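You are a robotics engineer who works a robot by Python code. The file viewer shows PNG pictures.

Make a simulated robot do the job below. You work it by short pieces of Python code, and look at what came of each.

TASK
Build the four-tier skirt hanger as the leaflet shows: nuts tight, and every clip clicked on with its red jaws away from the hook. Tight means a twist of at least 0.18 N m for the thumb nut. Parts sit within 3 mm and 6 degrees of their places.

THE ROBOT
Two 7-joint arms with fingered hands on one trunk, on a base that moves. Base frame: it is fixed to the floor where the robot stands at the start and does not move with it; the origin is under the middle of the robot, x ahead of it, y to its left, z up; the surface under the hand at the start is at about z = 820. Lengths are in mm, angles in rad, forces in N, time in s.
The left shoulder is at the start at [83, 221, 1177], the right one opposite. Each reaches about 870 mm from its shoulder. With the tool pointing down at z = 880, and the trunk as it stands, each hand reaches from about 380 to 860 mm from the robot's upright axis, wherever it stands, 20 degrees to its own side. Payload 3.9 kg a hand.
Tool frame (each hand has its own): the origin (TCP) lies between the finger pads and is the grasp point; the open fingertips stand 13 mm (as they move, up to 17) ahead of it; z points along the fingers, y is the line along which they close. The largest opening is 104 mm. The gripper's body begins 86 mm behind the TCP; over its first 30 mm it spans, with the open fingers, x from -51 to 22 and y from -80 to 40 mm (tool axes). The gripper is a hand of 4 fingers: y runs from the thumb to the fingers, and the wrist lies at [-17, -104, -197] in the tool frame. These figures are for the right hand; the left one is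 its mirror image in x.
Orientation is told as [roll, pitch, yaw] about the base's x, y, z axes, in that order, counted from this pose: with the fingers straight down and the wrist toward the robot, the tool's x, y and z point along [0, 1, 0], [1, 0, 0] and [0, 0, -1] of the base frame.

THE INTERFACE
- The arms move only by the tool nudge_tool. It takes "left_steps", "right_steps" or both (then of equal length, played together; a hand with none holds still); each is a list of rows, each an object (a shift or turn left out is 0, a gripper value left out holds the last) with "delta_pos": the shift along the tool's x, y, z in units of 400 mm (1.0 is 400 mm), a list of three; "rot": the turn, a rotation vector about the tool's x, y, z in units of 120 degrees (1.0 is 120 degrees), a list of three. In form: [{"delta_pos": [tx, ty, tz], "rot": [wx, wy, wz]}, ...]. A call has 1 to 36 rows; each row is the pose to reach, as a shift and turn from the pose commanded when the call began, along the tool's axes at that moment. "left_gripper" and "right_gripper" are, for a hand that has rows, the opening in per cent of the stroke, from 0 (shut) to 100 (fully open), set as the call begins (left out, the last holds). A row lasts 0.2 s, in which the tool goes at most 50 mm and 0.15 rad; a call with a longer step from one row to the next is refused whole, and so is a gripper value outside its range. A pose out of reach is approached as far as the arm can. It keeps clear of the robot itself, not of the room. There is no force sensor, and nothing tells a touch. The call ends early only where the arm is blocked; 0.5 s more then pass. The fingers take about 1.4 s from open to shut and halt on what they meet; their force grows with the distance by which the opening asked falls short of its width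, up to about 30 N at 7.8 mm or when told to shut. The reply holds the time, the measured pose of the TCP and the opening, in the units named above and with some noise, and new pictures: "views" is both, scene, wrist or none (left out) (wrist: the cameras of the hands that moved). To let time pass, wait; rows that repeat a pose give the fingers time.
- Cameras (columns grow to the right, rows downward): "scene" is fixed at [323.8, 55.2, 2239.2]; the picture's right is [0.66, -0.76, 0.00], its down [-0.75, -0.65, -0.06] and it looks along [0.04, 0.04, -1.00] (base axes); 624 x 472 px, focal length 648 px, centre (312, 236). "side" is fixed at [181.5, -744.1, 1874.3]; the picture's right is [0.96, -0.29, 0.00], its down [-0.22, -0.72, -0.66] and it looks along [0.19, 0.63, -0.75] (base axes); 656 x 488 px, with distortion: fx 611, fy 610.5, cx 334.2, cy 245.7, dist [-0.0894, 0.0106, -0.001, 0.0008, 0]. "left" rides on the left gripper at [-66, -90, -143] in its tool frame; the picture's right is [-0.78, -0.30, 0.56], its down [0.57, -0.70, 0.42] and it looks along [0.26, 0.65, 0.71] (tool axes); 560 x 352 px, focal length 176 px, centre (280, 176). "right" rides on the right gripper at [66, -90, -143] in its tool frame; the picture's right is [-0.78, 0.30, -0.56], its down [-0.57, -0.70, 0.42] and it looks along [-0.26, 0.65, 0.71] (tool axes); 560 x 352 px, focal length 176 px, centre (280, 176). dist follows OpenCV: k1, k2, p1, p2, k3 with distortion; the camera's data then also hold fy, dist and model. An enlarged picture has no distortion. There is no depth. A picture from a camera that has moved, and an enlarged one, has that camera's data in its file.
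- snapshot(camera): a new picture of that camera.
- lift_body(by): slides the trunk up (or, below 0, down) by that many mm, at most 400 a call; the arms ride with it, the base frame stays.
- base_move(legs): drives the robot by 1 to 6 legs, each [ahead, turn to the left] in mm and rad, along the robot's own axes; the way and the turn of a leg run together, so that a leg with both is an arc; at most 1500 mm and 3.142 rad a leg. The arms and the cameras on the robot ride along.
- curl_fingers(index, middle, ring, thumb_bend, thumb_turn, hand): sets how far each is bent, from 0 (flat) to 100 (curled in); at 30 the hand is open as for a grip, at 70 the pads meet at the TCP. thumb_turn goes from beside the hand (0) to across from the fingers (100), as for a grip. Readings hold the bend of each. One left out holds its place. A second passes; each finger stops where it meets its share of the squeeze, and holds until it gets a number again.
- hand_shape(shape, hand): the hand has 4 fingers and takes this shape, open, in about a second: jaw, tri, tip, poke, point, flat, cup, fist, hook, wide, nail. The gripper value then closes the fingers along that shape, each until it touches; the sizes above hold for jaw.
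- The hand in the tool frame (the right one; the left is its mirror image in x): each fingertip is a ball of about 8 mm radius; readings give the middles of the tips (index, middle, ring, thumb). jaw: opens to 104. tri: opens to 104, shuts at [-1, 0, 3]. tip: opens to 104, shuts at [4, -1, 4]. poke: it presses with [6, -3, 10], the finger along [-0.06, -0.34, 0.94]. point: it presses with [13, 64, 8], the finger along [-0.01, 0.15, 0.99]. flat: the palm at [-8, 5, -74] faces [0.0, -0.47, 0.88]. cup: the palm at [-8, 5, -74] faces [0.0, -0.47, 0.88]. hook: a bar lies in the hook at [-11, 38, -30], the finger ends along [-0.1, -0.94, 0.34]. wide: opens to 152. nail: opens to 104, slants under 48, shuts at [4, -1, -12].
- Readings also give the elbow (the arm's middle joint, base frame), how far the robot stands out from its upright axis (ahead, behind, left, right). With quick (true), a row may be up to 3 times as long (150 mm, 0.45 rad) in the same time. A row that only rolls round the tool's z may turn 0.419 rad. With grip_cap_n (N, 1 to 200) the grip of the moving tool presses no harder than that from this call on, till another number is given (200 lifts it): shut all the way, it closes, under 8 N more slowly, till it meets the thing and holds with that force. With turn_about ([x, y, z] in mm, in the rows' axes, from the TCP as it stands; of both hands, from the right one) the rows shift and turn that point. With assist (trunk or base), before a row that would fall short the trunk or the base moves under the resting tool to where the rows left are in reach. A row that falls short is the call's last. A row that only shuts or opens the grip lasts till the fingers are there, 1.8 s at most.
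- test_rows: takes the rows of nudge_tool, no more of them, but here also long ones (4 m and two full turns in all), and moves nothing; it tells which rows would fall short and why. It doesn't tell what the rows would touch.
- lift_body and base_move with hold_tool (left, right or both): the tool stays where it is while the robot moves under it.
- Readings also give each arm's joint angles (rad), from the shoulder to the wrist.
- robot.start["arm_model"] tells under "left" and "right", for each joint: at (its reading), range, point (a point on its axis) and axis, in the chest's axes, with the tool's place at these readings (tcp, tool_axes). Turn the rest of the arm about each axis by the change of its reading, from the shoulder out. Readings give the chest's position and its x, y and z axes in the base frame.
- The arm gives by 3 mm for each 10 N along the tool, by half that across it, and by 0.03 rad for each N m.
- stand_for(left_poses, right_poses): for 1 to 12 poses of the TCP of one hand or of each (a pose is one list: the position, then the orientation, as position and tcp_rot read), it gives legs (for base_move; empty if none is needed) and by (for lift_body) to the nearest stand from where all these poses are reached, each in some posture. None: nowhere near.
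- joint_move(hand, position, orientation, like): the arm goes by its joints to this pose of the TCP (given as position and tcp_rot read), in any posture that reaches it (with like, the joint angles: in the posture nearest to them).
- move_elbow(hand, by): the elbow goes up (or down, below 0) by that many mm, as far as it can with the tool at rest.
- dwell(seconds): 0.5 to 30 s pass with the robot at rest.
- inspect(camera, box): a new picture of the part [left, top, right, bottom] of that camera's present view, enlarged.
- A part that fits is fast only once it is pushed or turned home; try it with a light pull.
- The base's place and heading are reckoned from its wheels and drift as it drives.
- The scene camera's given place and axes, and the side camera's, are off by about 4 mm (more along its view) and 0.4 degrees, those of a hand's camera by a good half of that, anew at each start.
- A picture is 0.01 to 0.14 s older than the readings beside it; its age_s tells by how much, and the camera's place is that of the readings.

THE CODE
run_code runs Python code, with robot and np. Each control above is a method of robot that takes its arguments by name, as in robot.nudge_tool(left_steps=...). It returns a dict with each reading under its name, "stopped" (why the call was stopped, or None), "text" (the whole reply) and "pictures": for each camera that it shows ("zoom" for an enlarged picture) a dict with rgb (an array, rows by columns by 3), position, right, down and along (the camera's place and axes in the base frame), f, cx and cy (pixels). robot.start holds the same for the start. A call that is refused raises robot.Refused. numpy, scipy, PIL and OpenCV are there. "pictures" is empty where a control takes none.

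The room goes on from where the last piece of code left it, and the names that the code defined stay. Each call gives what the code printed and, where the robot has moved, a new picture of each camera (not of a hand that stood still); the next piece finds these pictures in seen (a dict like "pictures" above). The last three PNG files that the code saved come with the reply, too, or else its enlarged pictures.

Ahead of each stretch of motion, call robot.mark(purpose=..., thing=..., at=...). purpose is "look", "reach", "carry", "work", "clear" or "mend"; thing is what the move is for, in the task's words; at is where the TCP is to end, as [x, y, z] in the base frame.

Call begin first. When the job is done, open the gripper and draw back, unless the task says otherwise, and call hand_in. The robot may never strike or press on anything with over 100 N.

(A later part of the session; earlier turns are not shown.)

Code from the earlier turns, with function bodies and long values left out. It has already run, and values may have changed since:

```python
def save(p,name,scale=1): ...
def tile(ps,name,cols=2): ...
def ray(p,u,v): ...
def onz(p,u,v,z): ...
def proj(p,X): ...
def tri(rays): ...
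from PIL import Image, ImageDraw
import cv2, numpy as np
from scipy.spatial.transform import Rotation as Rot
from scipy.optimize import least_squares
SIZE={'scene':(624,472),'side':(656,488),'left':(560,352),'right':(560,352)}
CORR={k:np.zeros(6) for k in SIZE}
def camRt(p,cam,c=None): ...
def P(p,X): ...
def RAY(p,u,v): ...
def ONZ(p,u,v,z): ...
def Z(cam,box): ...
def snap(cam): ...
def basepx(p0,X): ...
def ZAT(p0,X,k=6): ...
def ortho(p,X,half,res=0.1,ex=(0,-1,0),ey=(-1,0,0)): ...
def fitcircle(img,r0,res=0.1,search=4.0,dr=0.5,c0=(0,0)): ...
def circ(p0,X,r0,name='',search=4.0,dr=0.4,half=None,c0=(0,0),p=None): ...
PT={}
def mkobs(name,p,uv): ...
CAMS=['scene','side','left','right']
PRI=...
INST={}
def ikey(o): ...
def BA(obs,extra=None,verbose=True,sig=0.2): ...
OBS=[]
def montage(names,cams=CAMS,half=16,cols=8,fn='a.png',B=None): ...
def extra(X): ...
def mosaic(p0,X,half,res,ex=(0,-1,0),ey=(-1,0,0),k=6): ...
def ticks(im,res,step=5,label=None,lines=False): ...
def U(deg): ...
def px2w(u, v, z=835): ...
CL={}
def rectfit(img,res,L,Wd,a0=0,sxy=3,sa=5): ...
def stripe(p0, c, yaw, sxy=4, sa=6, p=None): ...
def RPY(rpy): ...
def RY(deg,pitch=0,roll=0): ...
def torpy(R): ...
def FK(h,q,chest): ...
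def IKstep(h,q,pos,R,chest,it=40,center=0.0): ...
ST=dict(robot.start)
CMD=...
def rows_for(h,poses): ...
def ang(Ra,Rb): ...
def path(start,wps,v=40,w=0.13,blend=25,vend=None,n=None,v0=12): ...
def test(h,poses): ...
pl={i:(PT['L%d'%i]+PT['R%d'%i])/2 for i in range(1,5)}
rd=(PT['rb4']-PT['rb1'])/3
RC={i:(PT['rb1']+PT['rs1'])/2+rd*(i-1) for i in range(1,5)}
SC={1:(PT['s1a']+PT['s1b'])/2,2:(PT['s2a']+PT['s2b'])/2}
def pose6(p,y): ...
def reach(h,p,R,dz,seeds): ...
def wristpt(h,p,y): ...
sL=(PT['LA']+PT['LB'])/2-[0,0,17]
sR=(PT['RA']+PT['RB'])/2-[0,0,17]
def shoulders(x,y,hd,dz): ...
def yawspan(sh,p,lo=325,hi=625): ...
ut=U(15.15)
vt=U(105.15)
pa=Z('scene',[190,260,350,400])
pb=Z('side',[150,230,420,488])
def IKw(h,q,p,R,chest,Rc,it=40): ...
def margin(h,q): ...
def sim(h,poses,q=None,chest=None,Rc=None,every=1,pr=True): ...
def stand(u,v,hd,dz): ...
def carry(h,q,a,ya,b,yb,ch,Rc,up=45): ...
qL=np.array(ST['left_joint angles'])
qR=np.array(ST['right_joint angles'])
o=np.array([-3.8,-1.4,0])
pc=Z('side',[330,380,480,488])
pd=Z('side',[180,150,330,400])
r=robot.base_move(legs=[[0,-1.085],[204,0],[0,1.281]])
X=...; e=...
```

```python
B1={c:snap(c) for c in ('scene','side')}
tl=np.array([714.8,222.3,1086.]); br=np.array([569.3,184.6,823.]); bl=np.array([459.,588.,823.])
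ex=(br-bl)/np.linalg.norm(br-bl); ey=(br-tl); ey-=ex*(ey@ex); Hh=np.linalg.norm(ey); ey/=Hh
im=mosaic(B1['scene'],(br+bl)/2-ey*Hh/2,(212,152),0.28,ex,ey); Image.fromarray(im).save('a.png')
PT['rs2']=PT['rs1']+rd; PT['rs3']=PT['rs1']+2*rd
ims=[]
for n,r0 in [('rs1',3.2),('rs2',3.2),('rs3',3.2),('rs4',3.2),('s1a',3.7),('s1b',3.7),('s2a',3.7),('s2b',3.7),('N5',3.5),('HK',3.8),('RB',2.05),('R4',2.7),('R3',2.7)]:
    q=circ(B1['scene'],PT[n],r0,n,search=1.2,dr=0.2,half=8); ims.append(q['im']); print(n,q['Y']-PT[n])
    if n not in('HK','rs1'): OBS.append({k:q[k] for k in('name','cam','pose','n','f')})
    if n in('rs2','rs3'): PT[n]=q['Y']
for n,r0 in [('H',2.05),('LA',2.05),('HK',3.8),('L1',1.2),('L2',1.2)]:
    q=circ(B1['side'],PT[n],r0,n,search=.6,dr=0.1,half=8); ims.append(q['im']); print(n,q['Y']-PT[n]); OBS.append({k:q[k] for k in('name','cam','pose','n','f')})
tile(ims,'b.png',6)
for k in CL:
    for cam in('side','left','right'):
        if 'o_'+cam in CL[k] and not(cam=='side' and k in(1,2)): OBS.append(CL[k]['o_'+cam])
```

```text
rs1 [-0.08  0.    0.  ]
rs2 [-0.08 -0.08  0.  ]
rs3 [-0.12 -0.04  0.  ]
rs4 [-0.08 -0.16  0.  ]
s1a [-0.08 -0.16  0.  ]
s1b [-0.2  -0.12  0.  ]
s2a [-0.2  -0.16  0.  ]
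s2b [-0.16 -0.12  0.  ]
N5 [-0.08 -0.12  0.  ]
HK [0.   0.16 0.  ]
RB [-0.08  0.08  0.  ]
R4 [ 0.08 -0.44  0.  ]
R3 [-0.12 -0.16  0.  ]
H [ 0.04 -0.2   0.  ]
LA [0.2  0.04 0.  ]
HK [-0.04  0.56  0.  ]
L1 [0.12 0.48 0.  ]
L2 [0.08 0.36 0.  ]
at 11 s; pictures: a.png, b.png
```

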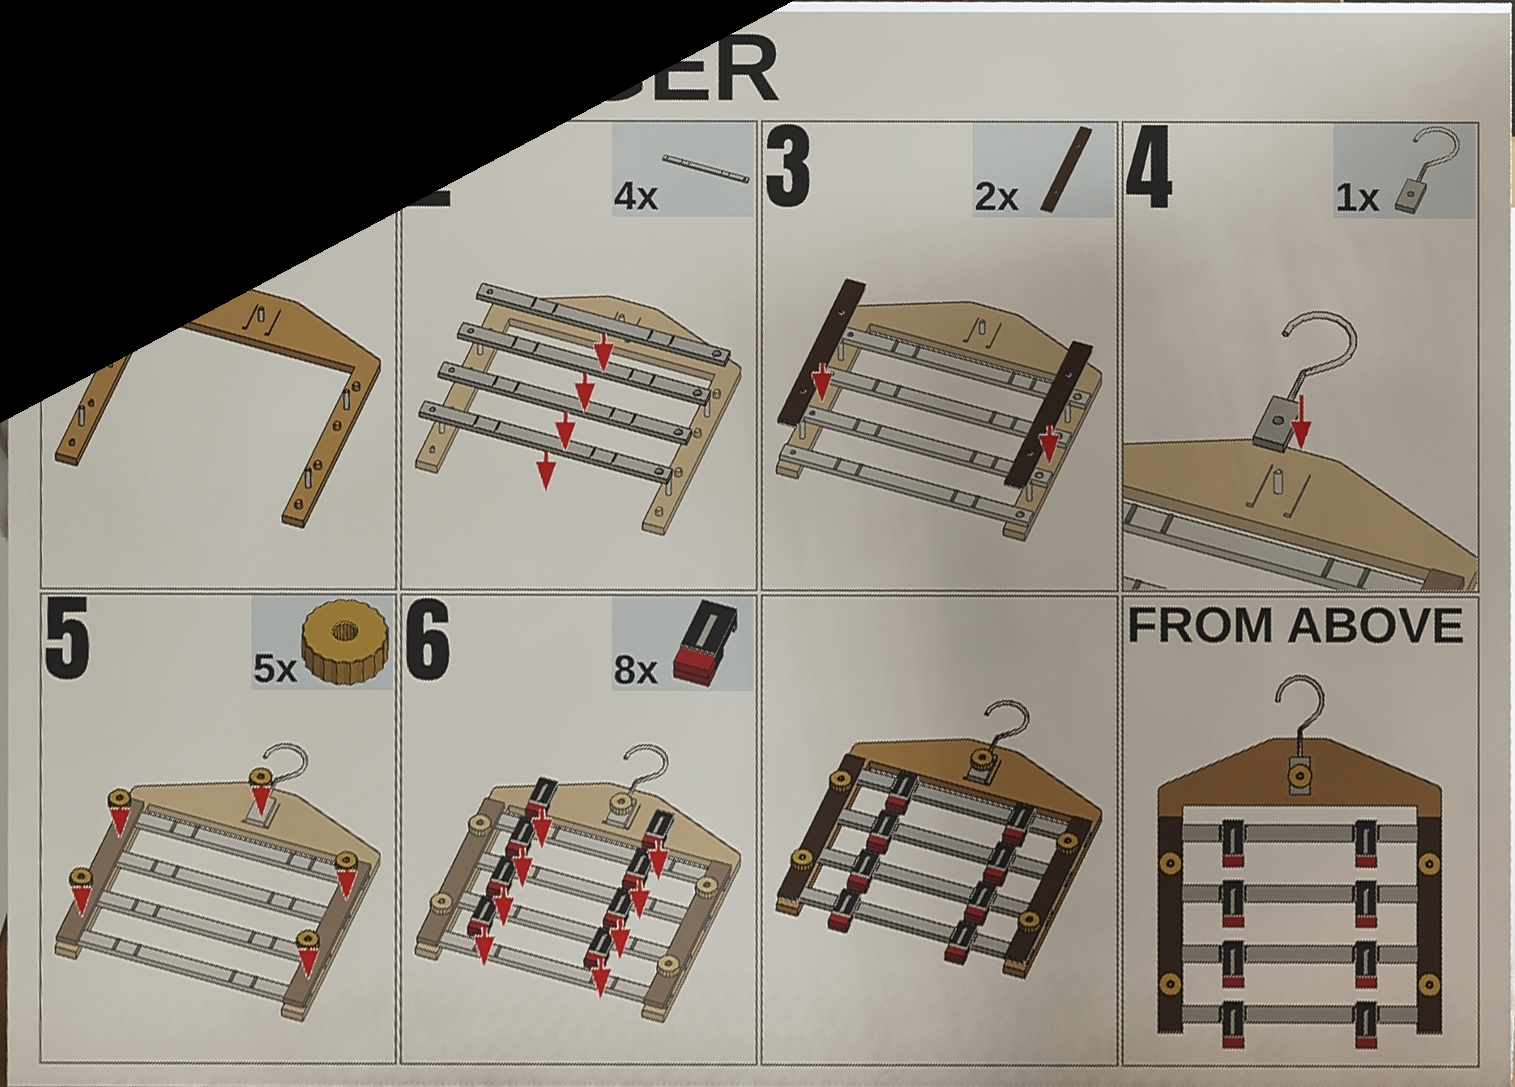

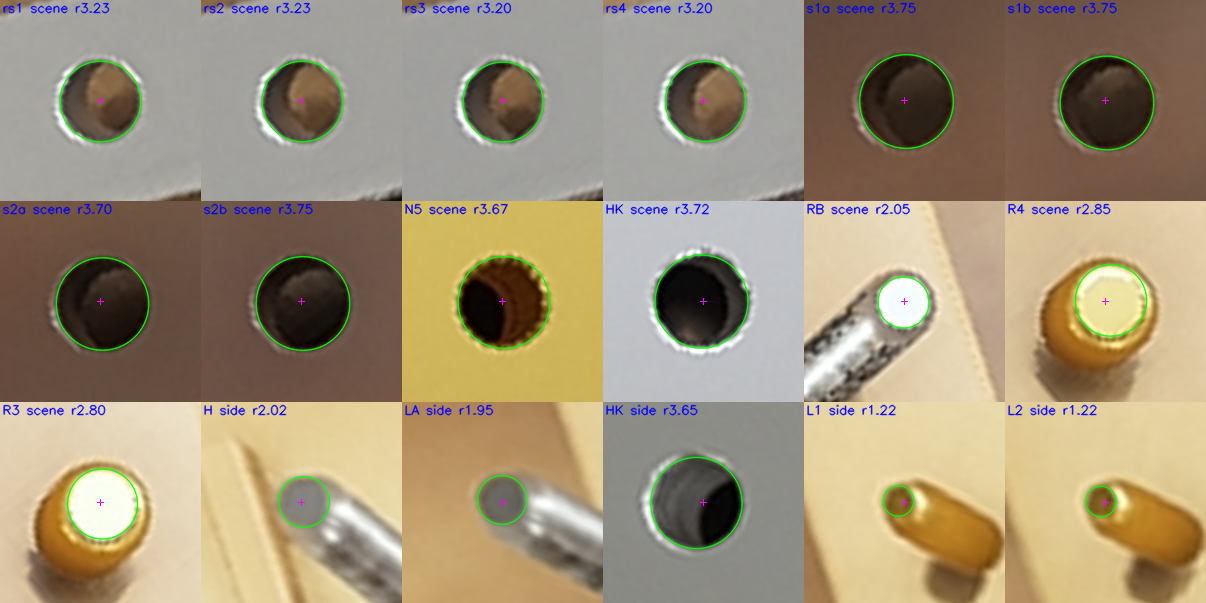

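```python
robot.mark(purpose='reach',thing='rails and hanger frame',at=[590,195,1235])
r=robot.base_move(legs=[[-70,0],[0,0.945],[33,0]]); print(r['text']); ST.update(r)
```

```text
time: 15.3
left_position: [582.6, 202.0, 1231.6]
left_tcp_rot: [0.0, 0.007, 0.141]
left_opening: 103.6
left_shape: jaw
left_bend: [30.0, 30.0, 30.0, 30.0, 98.0]
left_fingertips: [[-11.4, 59.4, 2.6], [11.1, 59.9, 4.1], [35.8, 59.7, 0.6], [0.3, -59.7, 1.0]]
left_joint angles: [0.684, 1.26, -0.243, 2.236, 1.143, -1.634, 0.888]
left_elbow: [223.0, 380.3, 1254.2]
right_position: [659.0, -197.5, 1191.5]
right_tcp_rot: [0.0, 0.005, 0.142]
right_opening: 103.7
right_shape: jaw
right_bend: [30.0, 30.0, 30.0, 30.0, 98.0]
right_fingertips: [[11.8, 59.1, 3.0], [-11.4, 60.4, 3.7], [-35.1, 59.9, -0.3], [0.1, -60.1, 0.6]]
right_joint angles: [1.005, 1.122, -0.534, 1.888, -2.065, 1.573, -2.344]
right_elbow: [414.9, -517.3, 1273.6]
trunk travel left (down, up): [-742.0, 198.0]
robot x, y, heading: [80.3, -123.3, 0.139]
stands out: [641.0, 244.0, 555.0, 517.0]
chest position: [84.7, -123.0, 1290.1]
chest axes: [[0.9901, 0.1406, -0.0037], [-0.1406, 0.9901, -0.0002], [0.0036, 0.0008, 1.0]]
at 15 s; pictures: scene, right, left, side
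```

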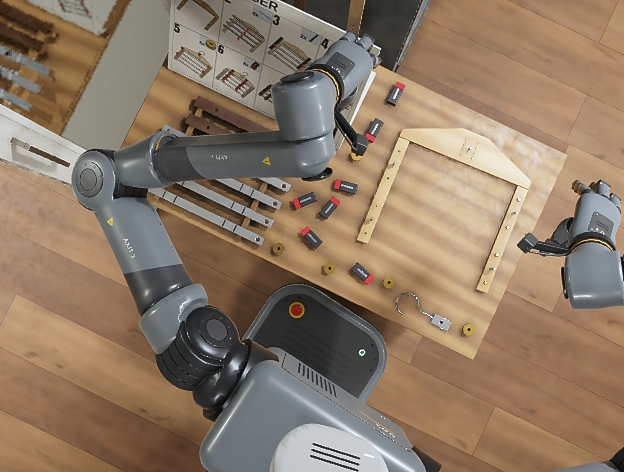

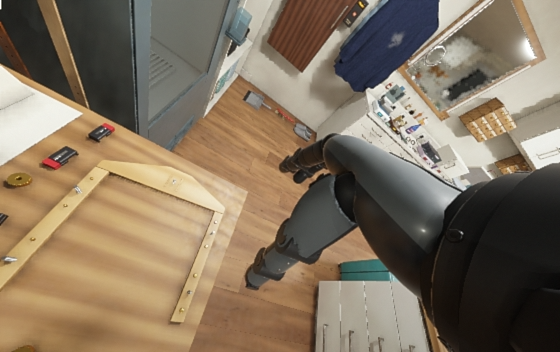

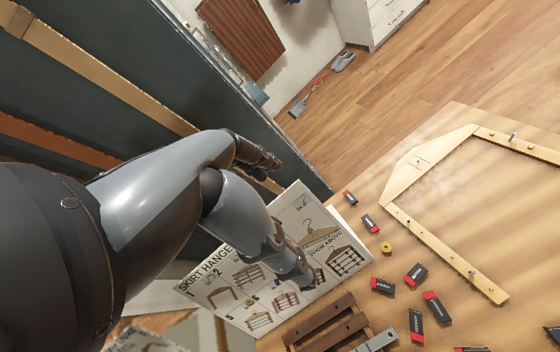

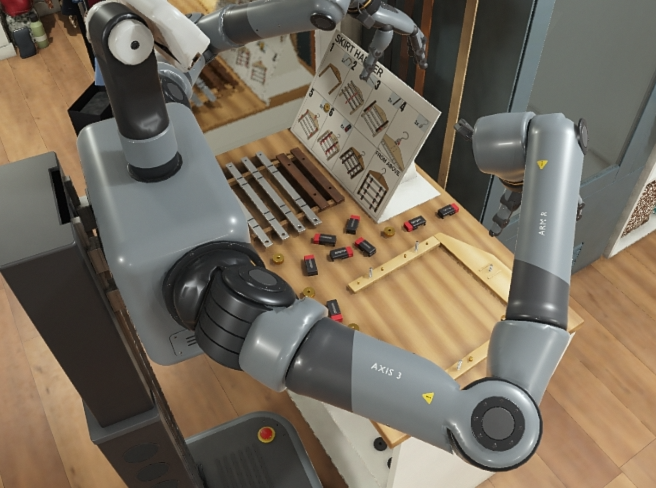

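```python
src='''
EP=np.zeros(3)   # fixed-camera frame -> present readings frame
EPOCH=1
def Emat(e=None):
    e=EP if e is None else e
    R=Rot.from_euler('z',e[2]).as_matrix(); c=np.array([550.,0,0]); return R,c-R@c+np.array([e[0],e[1],0])
def camRt(p,cam,c=None,raw=False):
    M=np.array([p['right'],p['down'],p['along']],float).T
    U_,_,Vt=np.linalg.svd(M); M=U_@Vt
    if c is None: c=CORR[cam]
    R,t=M@Rot.from_rotvec(c[3:]).as_matrix(), np.array(p['position'],float)+M@c[:3]
    if not raw and p.get('ep',0)==0:
        Re,te=Emat(); R,t=Re@R,Re@t+te
    return R,t
def _tag(p,cam):
    p['cam']=cam; p['ep']=EPOCH if cam in('left','right') else 0; return p
def Z(cam,box):
    return _tag(robot.inspect(camera=cam,box=[int(round(b)) for b in box])['pictures']['zoom'],cam)
def snap(cam): return _tag(robot.snapshot(camera=cam)['pictures'][cam],cam)
def mkobs(name,p,uv,w=1.0):
    return dict(name=name,cam=p['cam'],pose={k:p[k] for k in('position','right','down','along','ep')},n=np.array([(uv[0]-p['cx'])/p['f'],(uv[1]-p['cy'])/p['f']]),f=p['f'],w=w)
def ikey(o): return (o['cam'],o['pose'].get('ep',0))+tuple(np.round(np.array(o['pose']['position'])/1.0))
def BA(obs,extra=None,verbose=True,sig=0.2):
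    global EP
    names=sorted({o['name'] for o in obs}); ix={n:i for i,n in enumerate(names)}
    keys=sorted({ikey(o) for o in obs if o['cam'] in('left','right')}); kx={k:i for i,k in enumerate(keys)}; nk=len(keys)
    x0=np.concatenate([np.concatenate([CORR[c] for c in CAMS]),EP,np.zeros(6*nk),np.concatenate([PT[n] for n in names])])
    Ms=[camRt(o['pose'],o['cam'],np.zeros(6),True) for o in obs]
    M=np.array([m[0] for m in Ms]); T=np.array([m[1] for m in Ms]); N=np.array([o['n'] for o in obs])
    ci=np.array([CAMS.index(o['cam']) for o in obs]); pi=np.array([ix[o['name']] for o in obs]); ki=np.array([kx.get(ikey(o),-1) for o in obs])
    e0=np.array([o['pose'].get('ep',0)==0 for o in obs]); w=np.array([o.get('w',1.0) for o in obs]); X0=np.array([PT[n] for n in names]); b=27+6*nk
    def reproj(x):
        c=x[:24].reshape(4,6)[ci]+np.vstack([x[27:b].reshape(-1,6),np.zeros((1,6))])[ki]; X=x[b:].reshape(-1,3)[pi]
        Re,te=Emat(x[24:27]); X=np.where(e0[:,None],(X-te)@Re,X)
        q=np.einsum('ni,nij->nj',X-T,M)-c[:,:3]; q=Rot.from_rotvec(c[:,3:]).inv().apply(q)
        return (q[:,:2]/q[:,2:]-N)*q[:,2:]**2/np.linalg.norm(q,axis=1)[:,None]
    def f(x):
        X=x[b:].reshape(-1,3)
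        r=[(reproj(x)*w[:,None]/sig).ravel(),x[:24]/np.concatenate([PRI[c] for c in CAMS]),x[24:27]/[15,15,.03],(x[27:b].reshape(-1,6)/[.4,.4,.4,.001,.001,.001]).ravel(),(X-X0).ravel()/100]
        if extra: r.append(np.array(extra({n:X[ix[n]] for n in names})))
        return np.concatenate(r)
    xs=np.concatenate([np.tile([1,1,1,.002,.002,.002],4),[1,1,.002],np.tile([1,1,1,.002,.002,.002],nk),np.ones(3*len(names))])
    s=least_squares(f,x0,x_scale=xs,loss='soft_l1',f_scale=2.0,max_nfev=60)
    for i,c in enumerate(CAMS): CORR[c]=s.x[6*i:6*i+6]
    EP=s.x[24:27]
    for k in keys: INST[k]=s.x[27+6*kx[k]:33+6*kx[k]]
    for n in names: PT[n]=s.x[b:].reshape(-1,3)[ix[n]]
    e=np.linalg.norm(reproj(s.x),axis=1)
    if verbose:
        print('rms %.3f'%np.sqrt((e**2).mean()),'worst',[(obs[i]['name'],obs[i]['cam'],round(float(e[i]),2)) for i in np.argsort(-e)[:6]])
        for c in CAMS: print(c,CORR[c][:3],np.degrees(CORR[c][3:]))
        print('E',EP[:2],np.degrees(EP[2]))
        for k in keys: print(k[:2],[float(a) for a in k[2:]],INST[k][:3],INST[k][3:]*1000)
    cov=np.linalg.pinv(s.jac.T@s.jac); sd=np.sqrt(np.diag(cov))[b:].reshape(-1,3)
    return {n:sd[ix[n]] for n in names}
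def circ(p0,X,r0,name='',search=4.0,dr=0.4,half=None,c0=(0,0),p=None):
    if p is None: p=ZAT(p0,X)
    if p is None: return None
    half=half or 12; res=half/100
    im=ortho(p,X,half,res); s,ox,oy,r=fitcircle(im,r0,res,search,dr,c0)
    Y=np.asarray(X,float)+np.array([-oy,-ox,0]); uv=P(p,Y)
    v=im.copy(); c=(int(round((100+ox/res)*16)),int(round((100+oy/res)*16)))
    cv2.circle(v,c,int(r/res*16),(0,255,0),1,cv2.LINE_AA,4); cv2.drawMarker(v,(100,100),(255,0,255),cv2.MARKER_CROSS,7,1)
    cv2.putText(v,'%s %s r%.2f'%(name,p['cam'],r),(2,12),0,0.42,(0,0,255),1,cv2.LINE_AA)
    o=mkobs(name,p,uv); o.update(Y=Y,r=r,s=s,im=v); return o
'''
open('lib7.py','w').write(src); exec(src)
for o in OBS: o.pop('auto',None)
for i in range(3):
    B={c:snap(c) for c in SIZE}; print(B['left']['position'],B['left']['along']*1000,B['right']['position'],B['right']['along']*1000)
montage(['L4','LB','L3','L2','LA','L1','H','R1','RA','R2','R3','RB','R4','N1','rb4','s2b','s1b','s2a'],['left','right'],B=B)
```

```text
[ 504.5  124.6 1374.3] [ 602.7  353.6 -715.4] [ 562.6 -144.  1335.3] [ 676.4 -169.8 -716.7]
[ 504.5  124.6 1374.3] [ 602.7  353.6 -715.4] [ 562.6 -144.  1335.3] [ 676.4 -169.8 -716.7]
[ 504.5  124.6 1374.3] [ 602.7  353.6 -715.4] [ 562.6 -144.  1335.3] [ 676.4 -169.8 -716.7]
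at 15 s; pictures: a.png
```

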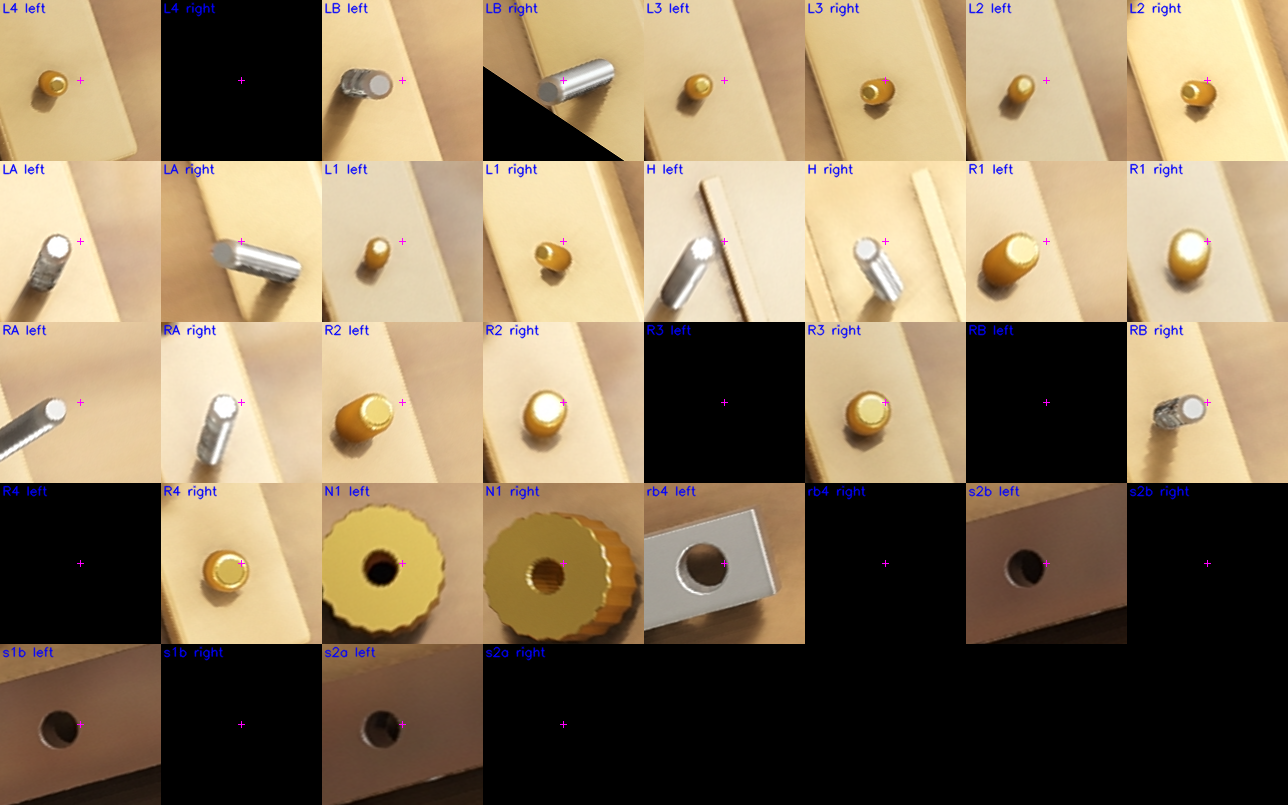

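```python
src='''
def RADIUS(n):
    if n[0]=='N': return 3.6
    if n=='HK': return 3.75
    if n in('H','LA','LB','RA','RB'): return 2.05
    if n[0]=='L': return 1.25
    if n[0]=='R': return 2.7
    if n[:2]=='rb': return 4.9
    if n[:2]=='rs': return 3.2
    if n[0]=='s': return 3.72
def observe(p0,names,search=1.5,off=(0,0,0)):
    out=[]
    for n in names:
        X=PT[n]+np.array(off,float); (u,v),dep=basepx(p0,X); W,H=SIZE[p0['cam']]
        if dep<5 or u<3 or v<3 or u>W-3 or v>H-3: continue
        if n[0]=='C':
            c,y,im,p=stripe(p0,X,CL[int(n[1])]['yaw'],search,1.0); o=mkobs(n,p,P(p,c)); o.update(Y=c,im=cv2.resize(im[7:208,50:351],(201,201)))
            cv2.putText(o['im'],n+' '+p0['cam'],(2,12),0,0.42,(0,0,255),1,cv2.LINE_AA)
        else:
            o=circ(p0,X,RADIUS(n),n,search=search,dr=0.125,half=8)
            if n[0] in 'LR' and n[1] in '1234': o['w']=0.6
        out.append(o)
    return out
def show(os,fn='a.png',cols=8,sz=160): tile([cv2.resize(o['im'],(sz,sz),interpolation=cv2.INTER_AREA) for o in os],fn,cols)
def extra(X):
    r=[(X[n][2]-X['L4'][2])/.1 for n in['L1','L2','L3','R1','R2','R3','R4']]+[(X[n][2]-X['LB'][2])/.1 for n in['LA','RA','RB']]
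    r+=[(X[n][2]-X['N1'][2])/.1 for n in['N2','N3','N4','N5']]+[(X[n][2]-X['rb1'][2])/.1 for n in['rb2','rb3','rb4','rs1','rs2','rs3','rs4']]+[(X[n][2]-X['s1a'][2])/.1 for n in['s1b','s2a','s2b']]
    r+=[(X['C%d'%k][2]-X['C1'][2])/.1 for k in range(2,9)]
    return r
'''
open('lib8.py','w').write(src); exec(src)
new=observe(B['left'],['L4','LB','L3','L2','LA','L1','H','R1','RA','R2','N1','rb4','s2b','s1b','s2a']+['C%d'%k for k in range(1,8)],1.0,(-1.2,4.5,0))
new+=observe(B['right'],['LB','L3','L2','LA','L1','H','R1','RA','R2','R3','RB','R4','N1','C1','C2'],1.0,(-2,3.4,0))
show(new); OBS+=new
sd=BA(OBS,extra)
for n in ['L1','L4','R1','R4','H','rb1','rs1','N1','HK','C1']: print(n,PT[n],sd[n])
```

```text
rms 0.133 worst [('LA', 'right', 0.47), ('L1', 'right', 0.41), ('L2', 'right', 0.34), ('L3', 'side', 0.33), ('R2', 'right', 0.32), ('R1', 'right', 0.3)]
scene [ 0.93  0.3  -1.5 ] [-0.15  0.19 -0.01]
side [ 1.14 -0.53  1.66] [ 0.04 -0.17 -0.03]
left [0.34 0.73 2.14] [ 0.04  0.15 -0.13]
right [ 0.77  0.12 -2.15] [ 0.03 -0.01  0.16]
E [-1.36  3.42] 0.09155768488196127
('left', 0) [450.0, 187.0, 1262.0] [0.06 0.14 0.45] [ 0.57 -0.13  0.65]
('left', 1) [504.0, 125.0, 1374.0] [-0.05 -0.11 -0.4 ] [-0.52  0.29 -0.81]
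('right', 0) [470.0, -88.0, 1220.0] [ 0.31  0.   -0.43] [ 0.45 -0.4  -0.66]
('right', 1) [563.0, -144.0, 1335.0] [-0.28  0.    0.38] [-0.42  0.39  0.86]
L1 [650.6   82.92 841.3 ] [1.96 1.7  2.54]
L4 [465.69  21.19 841.26] [1.84 1.63 2.54]
R1 [ 739.74 -182.26  841.25] [2.02 1.69 2.54]
R4 [ 554.89 -244.19  841.28] [1.86 1.66 2.54]
H [753.96 -29.92 853.71] [2.04 1.68 2.53]
rb1 [302.06 188.05 843.54] [2.02 1.9  2.54]
rs1 [228.31 457.94 843.55] [2.4  2.49 2.54]
N1 [583.16 147.34 835.89] [1.96 1.76 2.55]
HK [ 427.75 -228.73  830.39] [1.84 1.67 2.58]
C1 [741.68 171.17 838.33] [2.15 1.86 2.54]
at 15 s; pictures: a.png
```

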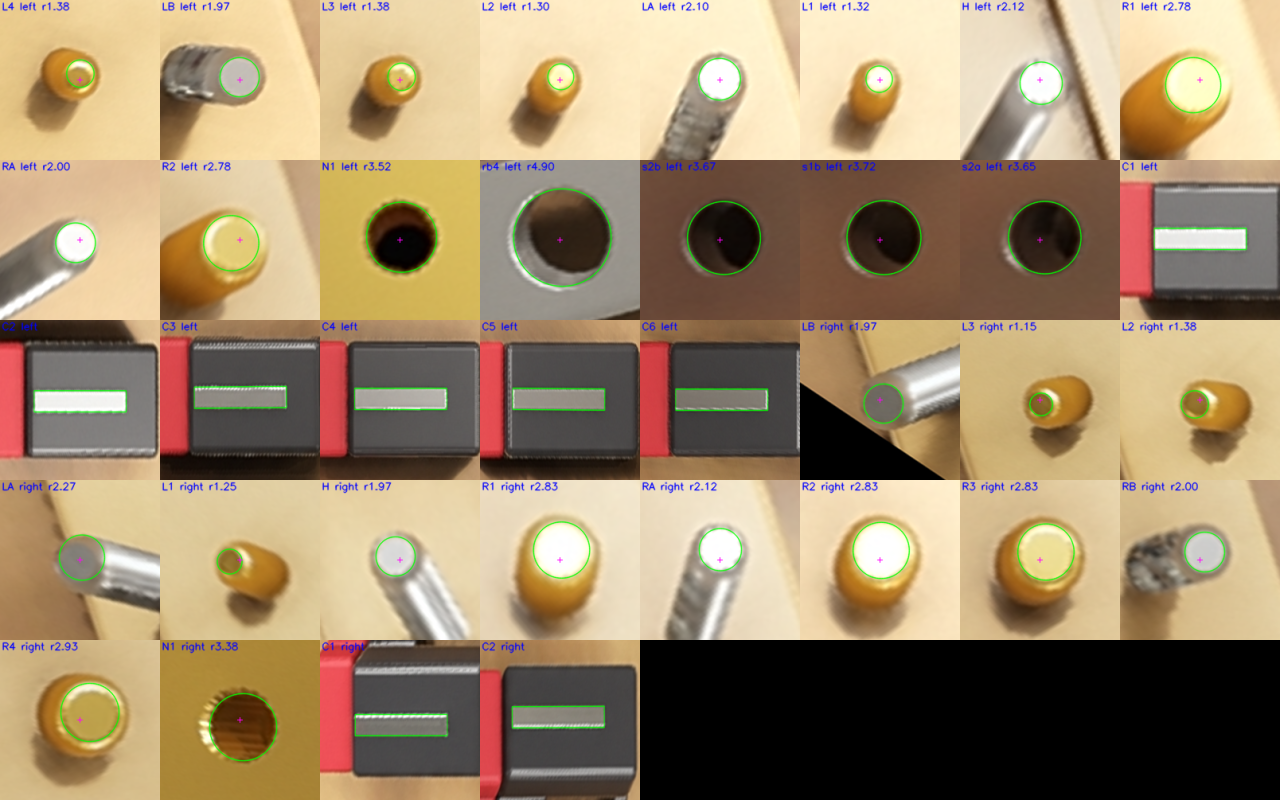

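```python
src='''
LOG=[]
def meas(h): return np.array(ST[h+'_position'],float),RPY(ST[h+'_tcp_rot'])
def sync(h): CMD[h]=meas(h)
def upd(r):
    ST.update({k:v for k,v in r.items() if k!='pictures'}); return r
def stat(h):
    p,R=meas(h); e=p-CMD[h][0]; er=Rot.from_matrix(R@CMD[h][1].T).as_rotvec()
    print('t=%.1f'%ST['time'],h,p,'rpy',np.degrees(torpy(R)),'| meas-cmd',e,'mrad',er*1000,'| open',ST[h+'_opening'])
def go(left=None,right=None,lg=None,rg=None,pr=True,**kw):
    """play pose lists (padded to equal length); splits into calls of 36 rows"""
    P_={h:list(v) for h,v in(('left',left),('right',right)) if v is not None}; n=max(len(v) for v in P_.values())
    for h in P_: P_[h]+= [P_[h][-1] if P_[h] else CMD[h]]*(n-len(P_[h]))
    for i in range(0,n,36):
        a={h+'_steps':rows_for(h,P_[h][i:i+36]) for h in P_}
        if i==0:
            if lg is not None: a['left_gripper']=float(lg)
            if rg is not None: a['right_gripper']=float(rg)
        r=upd(robot.nudge_tool(**a,**kw)); LOG.append(r['text'])
        if r['stopped'] or 'short' in r['text']:
            print('!!',r['stopped'],'|',r['text'].split('chest axes')[-1])
            if r['stopped']:
                for h in P_: sync(h)
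                for h in P_: stat(h)
                raise RuntimeError('stopped')
        for h in P_: CMD[h]=(np.array(P_[h][i:i+36][-1][0],float),P_[h][i:i+36][-1][1])
    if pr:
        for h in P_: stat(h)
    return r
def pct(mm): return float(np.clip(mm/104*100,0,100))
def tips(h):
    p,R=meas(h); return p+np.array(ST[h+'_fingertips'])@R.T
def mark(purpose,thing,at): robot.mark(purpose=purpose,thing=thing,at=[round(float(a),1) for a in at])
'''
open('lib9.py','w').write(src); exec(src)
RC={i:(PT['rb%d'%i]+PT['rs%d'%i])/2 for i in range(1,5)}
d=PT['rs1']-PT['rb1']; RYAW=np.degrees(np.arctan2(d[1],d[0]))-90; print(RC,RYAW)
mark('reach','rail 1',RC[1])
r=upd(robot.lift_body(by=50)); r=upd(robot.hand_shape(shape='tri',hand='left')); print(r['text'])
sync('left'); sync('right')
ps=path(CMD['left'],[(np.array([520,290,1020.]),RY(12)),(np.array([400,325,920.]),RY(RYAW)),(RC[1]+[0,0,45],RY(RYAW))],blend=60)
print(sim('left',ps,every=2)); print(test('left',ps+[(RC[1],RY(RYAW))])['text'])
```

```text
{1: array([265.18, 323.  , 843.55]), 2: array([306.63, 334.29, 843.54]), 3: array([348.05, 345.63, 843.55]), 4: array([389.53, 356.98, 843.55])} 15.284071120188472
time: 17.4
left_position: [579.5, 201.8, 1284.3]
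left_tcp_rot: [0.0, -0.001, 0.142]
left_opening: 103.7
left_shape: tri
left_bend: [30.0, 30.0, 93.0, 30.0, 98.0]
left_fingertips: [[-11.4, 59.4, 2.6], [11.1, 59.9, 4.1], [29.5, -6.9, -50.4], [0.3, -59.7, 1.0]]
left_joint angles: [0.681, 1.255, -0.239, 2.238, 1.138, -1.635, 0.887]
left_elbow: [225.1, 377.7, 1302.1]
right_position: [654.6, -198.1, 1242.9]
right_tcp_rot: [0.0, 0.0, 0.14]
right_opening: 103.7
right_shape: jaw
right_bend: [30.0, 30.0, 30.0, 30.0, 98.0]
right_fingertips: [[11.8, 59.1, 3.0], [-11.4, 60.4, 3.7], [-35.1, 59.9, -0.3], [0.1, -60.1, 0.6]]
right_joint angles: [1.002, 1.122, -0.531, 1.892, -2.066, 1.573, -2.346]
right_elbow: [413.5, -520.1, 1324.0]
trunk travel left (down, up): [-792.0, 148.0]
robot x, y, heading: [80.1, -123.4, 0.139]
stands out: [636.0, 244.0, 555.0, 518.0]
chest position: [78.8, -124.0, 1338.4]
chest axes: [[0.9901, 0.1406, 0.0001], [-0.1406, 0.9901, 0.0], [-0.0001, 0.0, 1.0]]
1 [ 570.  216. 1242.] 9 [ 0.51  1.29 -0.2   2.28  1.08 -1.54  0.89] elbow [ 194.  385. 1288.] 
3 [ 554.  240. 1171.] 10 [ 0.22  1.29 -0.15  2.32  0.93 -1.38  0.87] elbow [ 146.  387. 1264.] 
5 [ 538.  264. 1099.] 11 [-0.01  1.25 -0.15  2.3   0.76 -1.22  0.84] elbow [ 106.  381. 1242.] 
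7 [ 515.  287. 1029.] 12 [-0.19  1.19 -0.17  2.25  0.6  -1.06  0.82] elbow [  70.  369. 1224.] 
9 [465. 306. 974.] 14 [-0.43  1.13 -0.13  2.24  0.45 -0.91  0.82] elbow [  17.  353. 1219.] 
11 [403. 321. 929.] 15 [-0.67  1.06 -0.08  2.22  0.32 -0.74  0.81] elbow [ -37.  328. 1224.] 
13 [332. 324. 904.] 15 [-0.91  0.96 -0.02  2.24  0.2  -0.58  0.78] elbow [ -91.  295. 1243.] 
15 [280. 323. 892.] 15 [-1.07  0.87  0.01  2.25  0.16 -0.47  0.7 ] elbow [-125.  262. 1258.] 
16 [265. 323. 889.] 15 [-1.1   0.79  0.03  2.26  0.21 -0.46  0.58] elbow [-137.  242. 1255.] 
(array([-1.1 ,  0.79,  0.03,  2.26,  0.21, -0.46,  0.58]), (0.05, 1, 16))
every row is in reach
left fingertips at the last pose, as now bent (base frame): [[324.0, 327.0, 840.0], [319.0, 349.0, 839.0], [249.0, 350.0, 895.0], [206.0, 307.0, 843.0]]
at 17 s; pictures: scene, right, left, side
```

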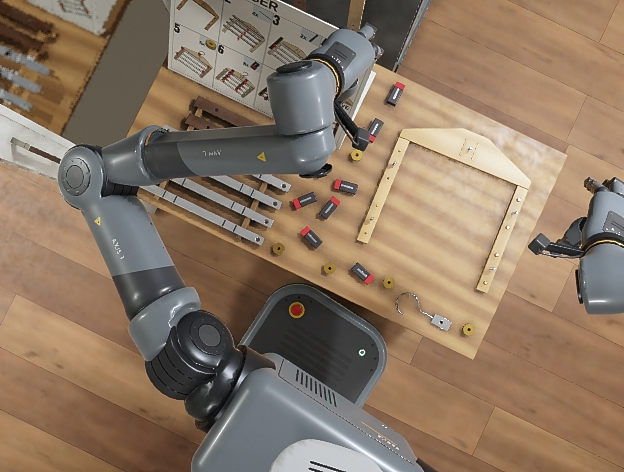

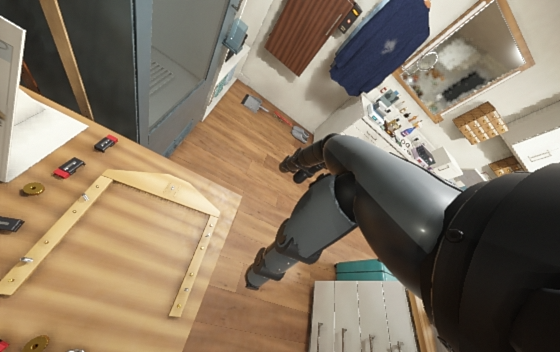

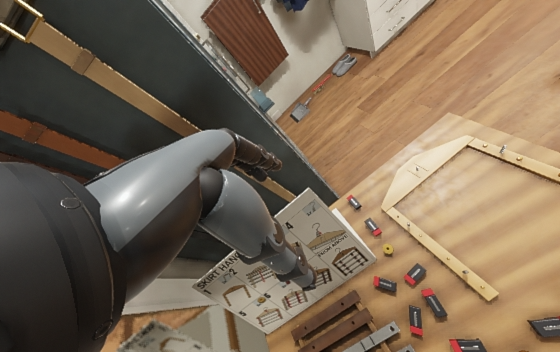

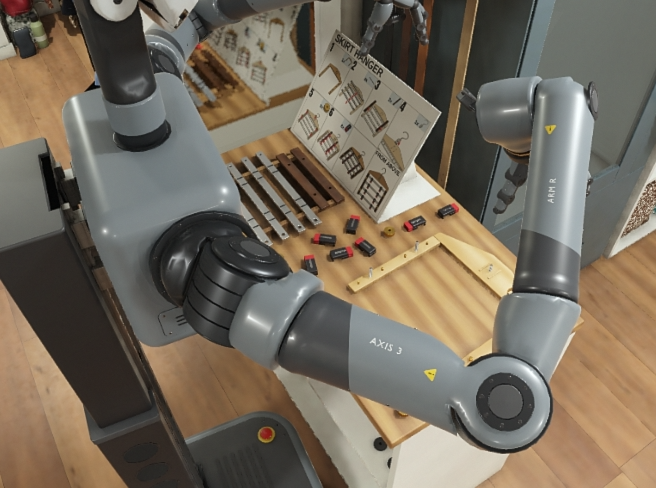

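```python
B={c:snap(c) for c in SIZE}
new=observe(B['left'],['L4','LB','L3','L2','LA','L1','H','R1','RA','R2','N1','rb4','rb3','s2b','s1b']+['C%d'%k for k in range(1,8)],1.6)
new+=observe(B['right'],['L4','LB','L3','L2','LA','L1','H','R1','RA','R2','R3','RB','R4','N1','C1','C2','N4'],1.6)
show(new,'b.png')
OBS=[o for o in OBS if o['pose'].get('ep',0)==0]+new
mark('reach','rail 1',RC[1]+[0,0,3])
r=go(left=ps,lg=pct(27)); print(r['text'])
```

```text
t=21.1 left [262.8 322.8 889.9] rpy [-0.11 -0.23 14.84] | meas-cmd [-2.38 -0.2   1.35] mrad [-0.89 -4.38 -7.76] | open 28.6
time: 21.1
left_position: [262.8, 322.8, 889.9]
left_tcp_rot: [-0.002, -0.004, 0.259]
left_opening: 28.6
left_shape: tri
left_bend: [60.0, 60.0, 95.0, 59.0, 100.0]
left_fingertips: [[-8.5, 20.8, 3.6], [11.3, 21.1, 2.8], [29.7, -7.4, -53.3], [0.4, -22.3, 3.4]]
left_joint angles: [-1.124, 0.853, 0.016, 2.234, 0.134, -0.401, 0.698]
left_elbow: [-134.3, 252.3, 1271.9]
right_position: [654.4, -198.0, 1243.3]
right_tcp_rot: [0.0, 0.0, 0.14]
right_opening: 103.7
right_shape: jaw
right_bend: [30.0, 30.0, 30.0, 30.0, 98.0]
right_fingertips: [[11.8, 59.1, 3.0], [-11.4, 60.4, 3.7], [-35.1, 59.9, -0.3], [0.1, -60.1, 0.6]]
right_joint angles: [1.002, 1.121, -0.532, 1.89, -2.066, 1.573, -2.344]
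right_elbow: [414.4, -523.2, 1322.9]
left joints allow a turn about the tool's z of: [0.175, -1.396]
trunk travel left (down, up): [-792.0, 148.0]
robot x, y, heading: [80.1, -123.4, 0.139]
stands out: [636.0, 244.0, 476.0, 518.0]
chest position: [78.5, -124.3, 1338.9]
chest axes: [[0.9901, 0.1406, 0.0003], [-0.1406, 0.9901, 0.0002], [-0.0003, -0.0002, 1.0]]
at 21 s; pictures: scene, left, side, b.png
```

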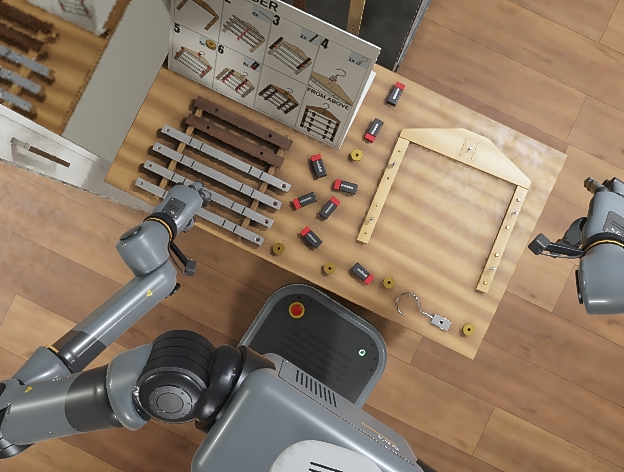

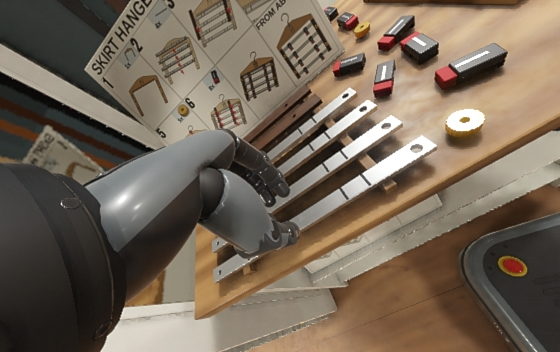

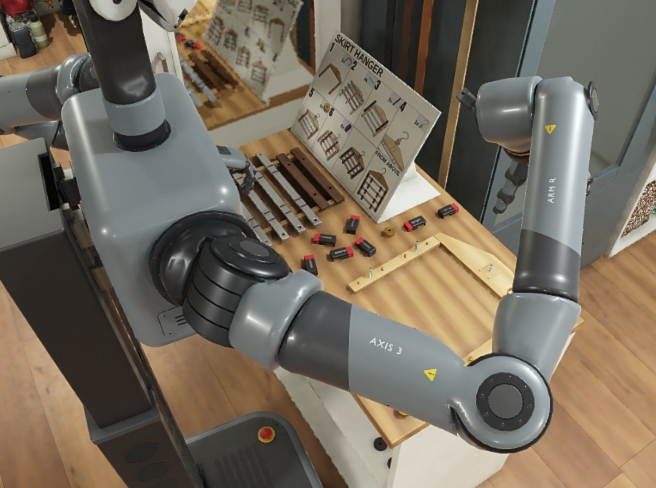

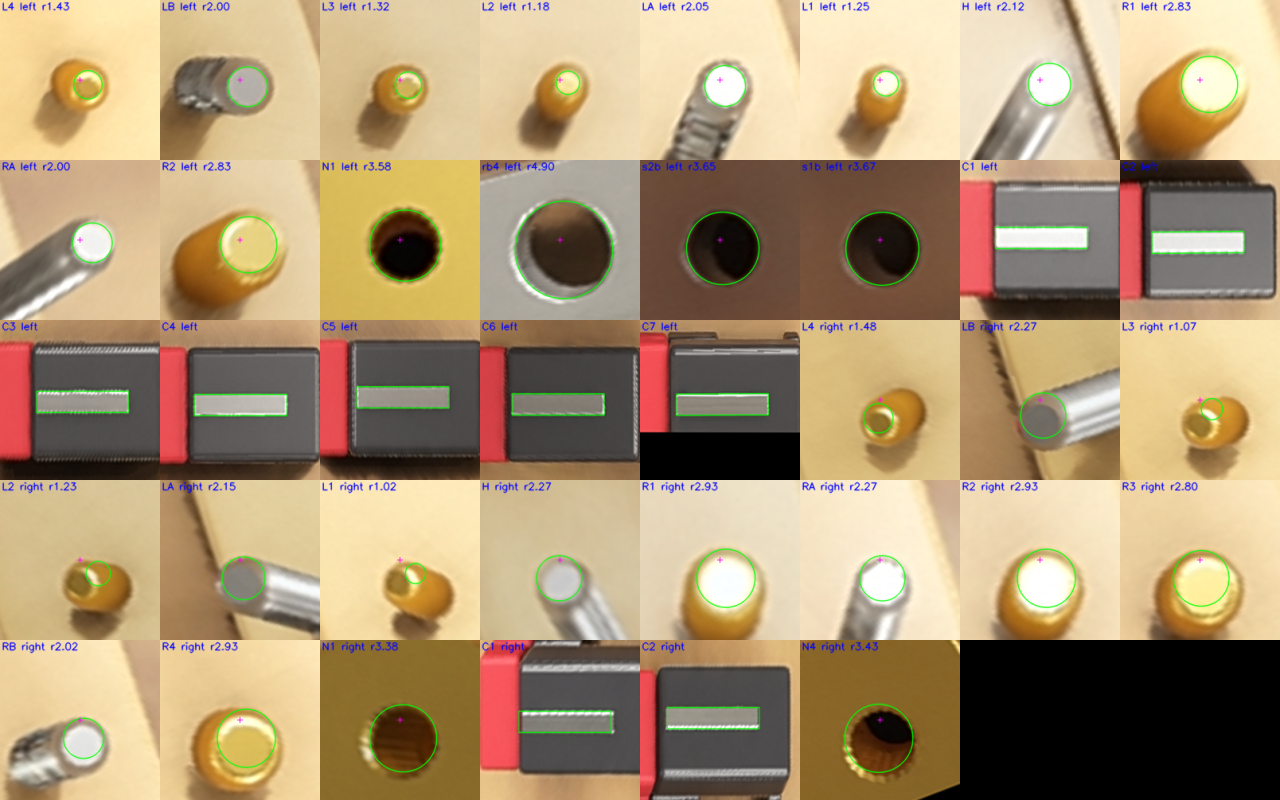

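```python
def campose(p): return camRt(p,p['cam'],np.zeros(6),True)
MNT={}
for h in('left','right'):
    Rc_,t=campose(robot.start['pictures'][h]|{'cam':h}); p,R=np.array(robot.start[h+'_position']),RPY(robot.start[h+'_tcp_rot'])
    MNT[h]=(R.T@Rc_,R.T@(t-p)); print(h,MNT[h][1],(MNT[h][0]*1000).round(1).tolist())
B={c:snap(c) for c in SIZE}
Rc_,t=campose(B['left']); p,R=meas('left'); print(R.T@(t-p),((R.T@Rc_)*1000).round(1).tolist())
print(seen['left']['position'],B['left']['position'],B['left']['age_s'])
OBS=[o for o in OBS if not(o['cam']=='right' and o['pose'].get('ep',0)==1)]
new=observe(B['right'],['L4','LB','L3','L2','LA','L1','H','R1','RA','R2','R3','RB','R4','N1','C1','C2','N4'],0.6,(-2,0,0))
new+=observe(B['left'],['rb1','rb2','rb3','rb4','rs1','rs2','N2','C7','C6','C5','C4','C3','N1','s1b'],3.0)
show(new,'b.png')
```

```text
left [ -65.36  -89.3  -142.47] [[-777.0, 571.8, 263.2], [-296.8, -701.6, 647.8], [555.1, 425.2, 714.9]]
right [  66.76  -88.96 -142.66] [[-776.2, -572.5, -264.0], [297.5, -701.8, 647.2], [-555.8, 423.9, 715.1]]
[ -66.2   -89.94 -141.53] [[-776.4, 571.8, 265.0], [-296.6, -702.5, 646.9], [556.1, 423.7, 715.0]]
[ 192.2  235.9 1031.2] [ 192.2  235.9 1031.2] 0.076
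at 21 s; pictures: b.png
```

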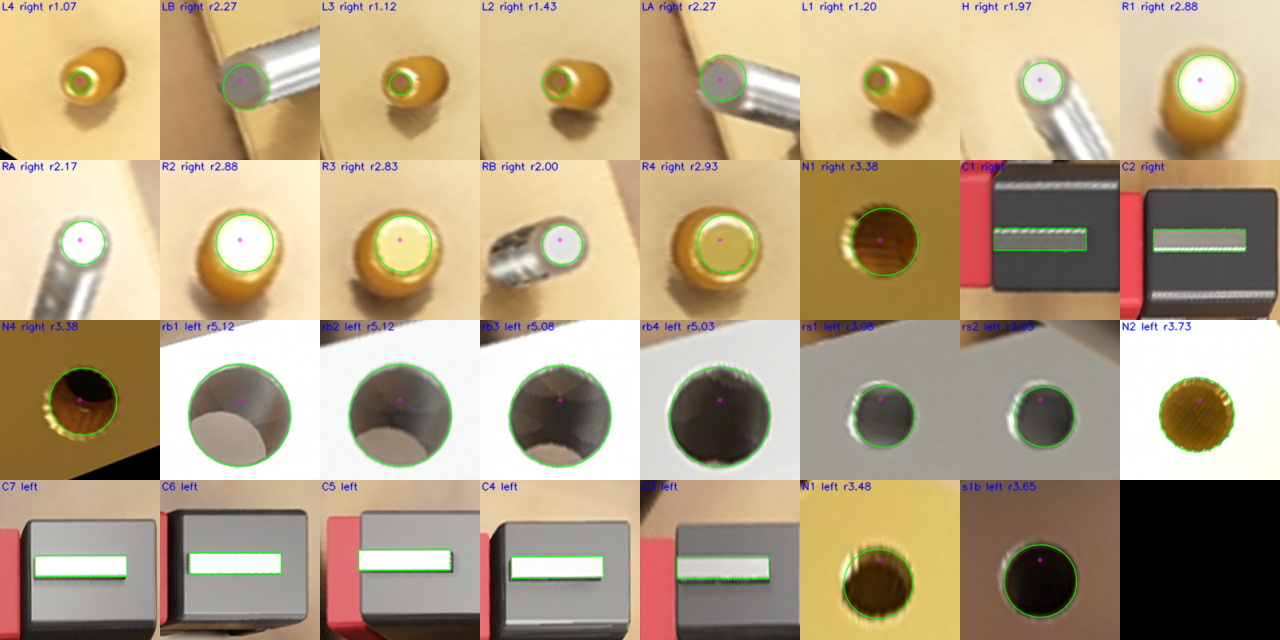

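```python
OBS+=new; sd=BA(OBS,extra)
for n in ['L1','L4','R1','R4','H','rb1','rs1','N1','HK','C1']: print(n,PT[n],sd[n])
src='''
MNOM={'left':np.array([-66.,-89.6,-142.5]),'right':np.array([66.,-89.6,-142.5])}
_m=np.array([[-776.6,572.0,264.1],[-297.0,-702.0,647.3],[555.7,424.3,715.0]])/1000; _u,_,_v=np.linalg.svd(_m); _m=_u@_v
MROT={'left':_m,'right':np.diag([-1,1,1.])@_m@np.diag([-1,1,1.])}
def toolpose(p):
    h=p['cam']; Rc_,t=camRt(p,h,np.zeros(6),True); R=Rc_@MROT[h].T; return t-R@MNOM[h],R
def drawballs(p,Xs,r=8,col=(0,255,0),im=None):
    im=np.ascontiguousarray(np.asarray(p['rgb']).astype(np.uint8)).copy() if im is None else im
    o=camRt(p,p['cam'])[1]
    for X in Xs:
        d=X-o; L=np.linalg.norm(d); d/=L; a=np.cross(d,[0.1,0.2,1]); a/=np.linalg.norm(a); b=np.cross(d,a)
        th=np.linspace(0,2*np.pi,40); rr=r*np.sqrt(1-(r/L)**2); C=X-d*r*r/L+rr*(np.cos(th)[:,None]*a+np.sin(th)[:,None]*b)
        cv2.polylines(im,[np.round((P(p,C)-.5)*16).astype(np.int32)],True,col,1,cv2.LINE_AA,4)
    return im
'''
open('lib10.py','w').write(src); exec(src)
p,R=toolpose(B['left']); print(p,np.degrees(torpy(R)),meas('left')[0])
T=p+np.array(ST['left_fingertips'])@R.T
z=Z('left',[240,160,333,218]); z2=Z('left',[240,200,333,258]); z3=ZAT(B['side'],p); z4=ZAT(B['scene'],p)
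pr,Rr=toolpose(B['right']); Tr=pr+np.array(ST['right_fingertips'])@Rr.T
z5=Z('right',[255,135,348,193]); z6=Z('right',[215,240,308,298])
tile([drawballs(z,T),drawballs(z2,T),drawballs(z3,T),drawballs(z4,T),drawballs(z5,Tr),drawballs(z6,Tr)],'a.png')
```

```text
rms 0.134 worst [('L2', 'right', 0.45), ('L1', 'right', 0.4), ('LA', 'right', 0.38), ('LB', 'right', 0.35), ('L3', 'side', 0.34), ('LB', 'right', 0.31)]
scene [ 1.02  0.48 -3.45] [-0.12  0.18  0.01]
side [ 1.16 -0.12  0.07] [ 0.05 -0.16 -0.02]
left [0.27 1.46 2.72] [ 0.09  0.11 -0.07]
right [ 0.97 -0.22 -1.77] [ 0.04 -0.01  0.15]
E [-3.04  3.09] 0.06336360501566217
('left', 0) [450.0, 187.0, 1262.0] [-0.09 -0.13  0.2 ] [ 0.5  -0.3  -0.08]
('left', 1) [192.0, 236.0, 1031.0] [-0.02  0.03 -0.05] [ 0.11 -0.22  0.13]
('left', 1) [500.0, 124.0, 1427.0] [ 0.11  0.15 -0.1 ] [-0.5   0.66 -0.12]
('right', 0) [470.0, -88.0, 1220.0] [ 0.06  0.11 -0.33] [ 0.07 -0.61 -0.19]
('right', 1) [556.0, -145.0, 1387.0] [-0.03 -0.12  0.29] [-0.03  0.6   0.35]
L1 [649.8   83.02 840.2 ] [1.8  1.65 1.93]
L4 [464.43  21.31 840.16] [1.72 1.55 1.93]
R1 [ 738.88 -182.79  840.15] [1.78 1.69 1.93]
R4 [ 553.61 -244.73  840.18] [1.7  1.58 1.93]
H [753.25 -30.15 852.68] [1.81 1.69 1.95]
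rb1 [300.56 188.67 842.45] [1.8  1.58 1.92]
rs1 [226.84 459.24 842.45] [2.03 1.76 1.92]
N1 [582.27 147.65 834.66] [1.82 1.63 1.93]
HK [ 426.21 -229.11  829.22] [1.68 1.54 1.96]
C1 [741.2  171.39 837.26] [1.89 1.74 1.92]
[262.4  322.64 888.94] [-0.08 -0.21 14.88] [262.8 322.8 889.9]
at 21 s; pictures: a.png
```

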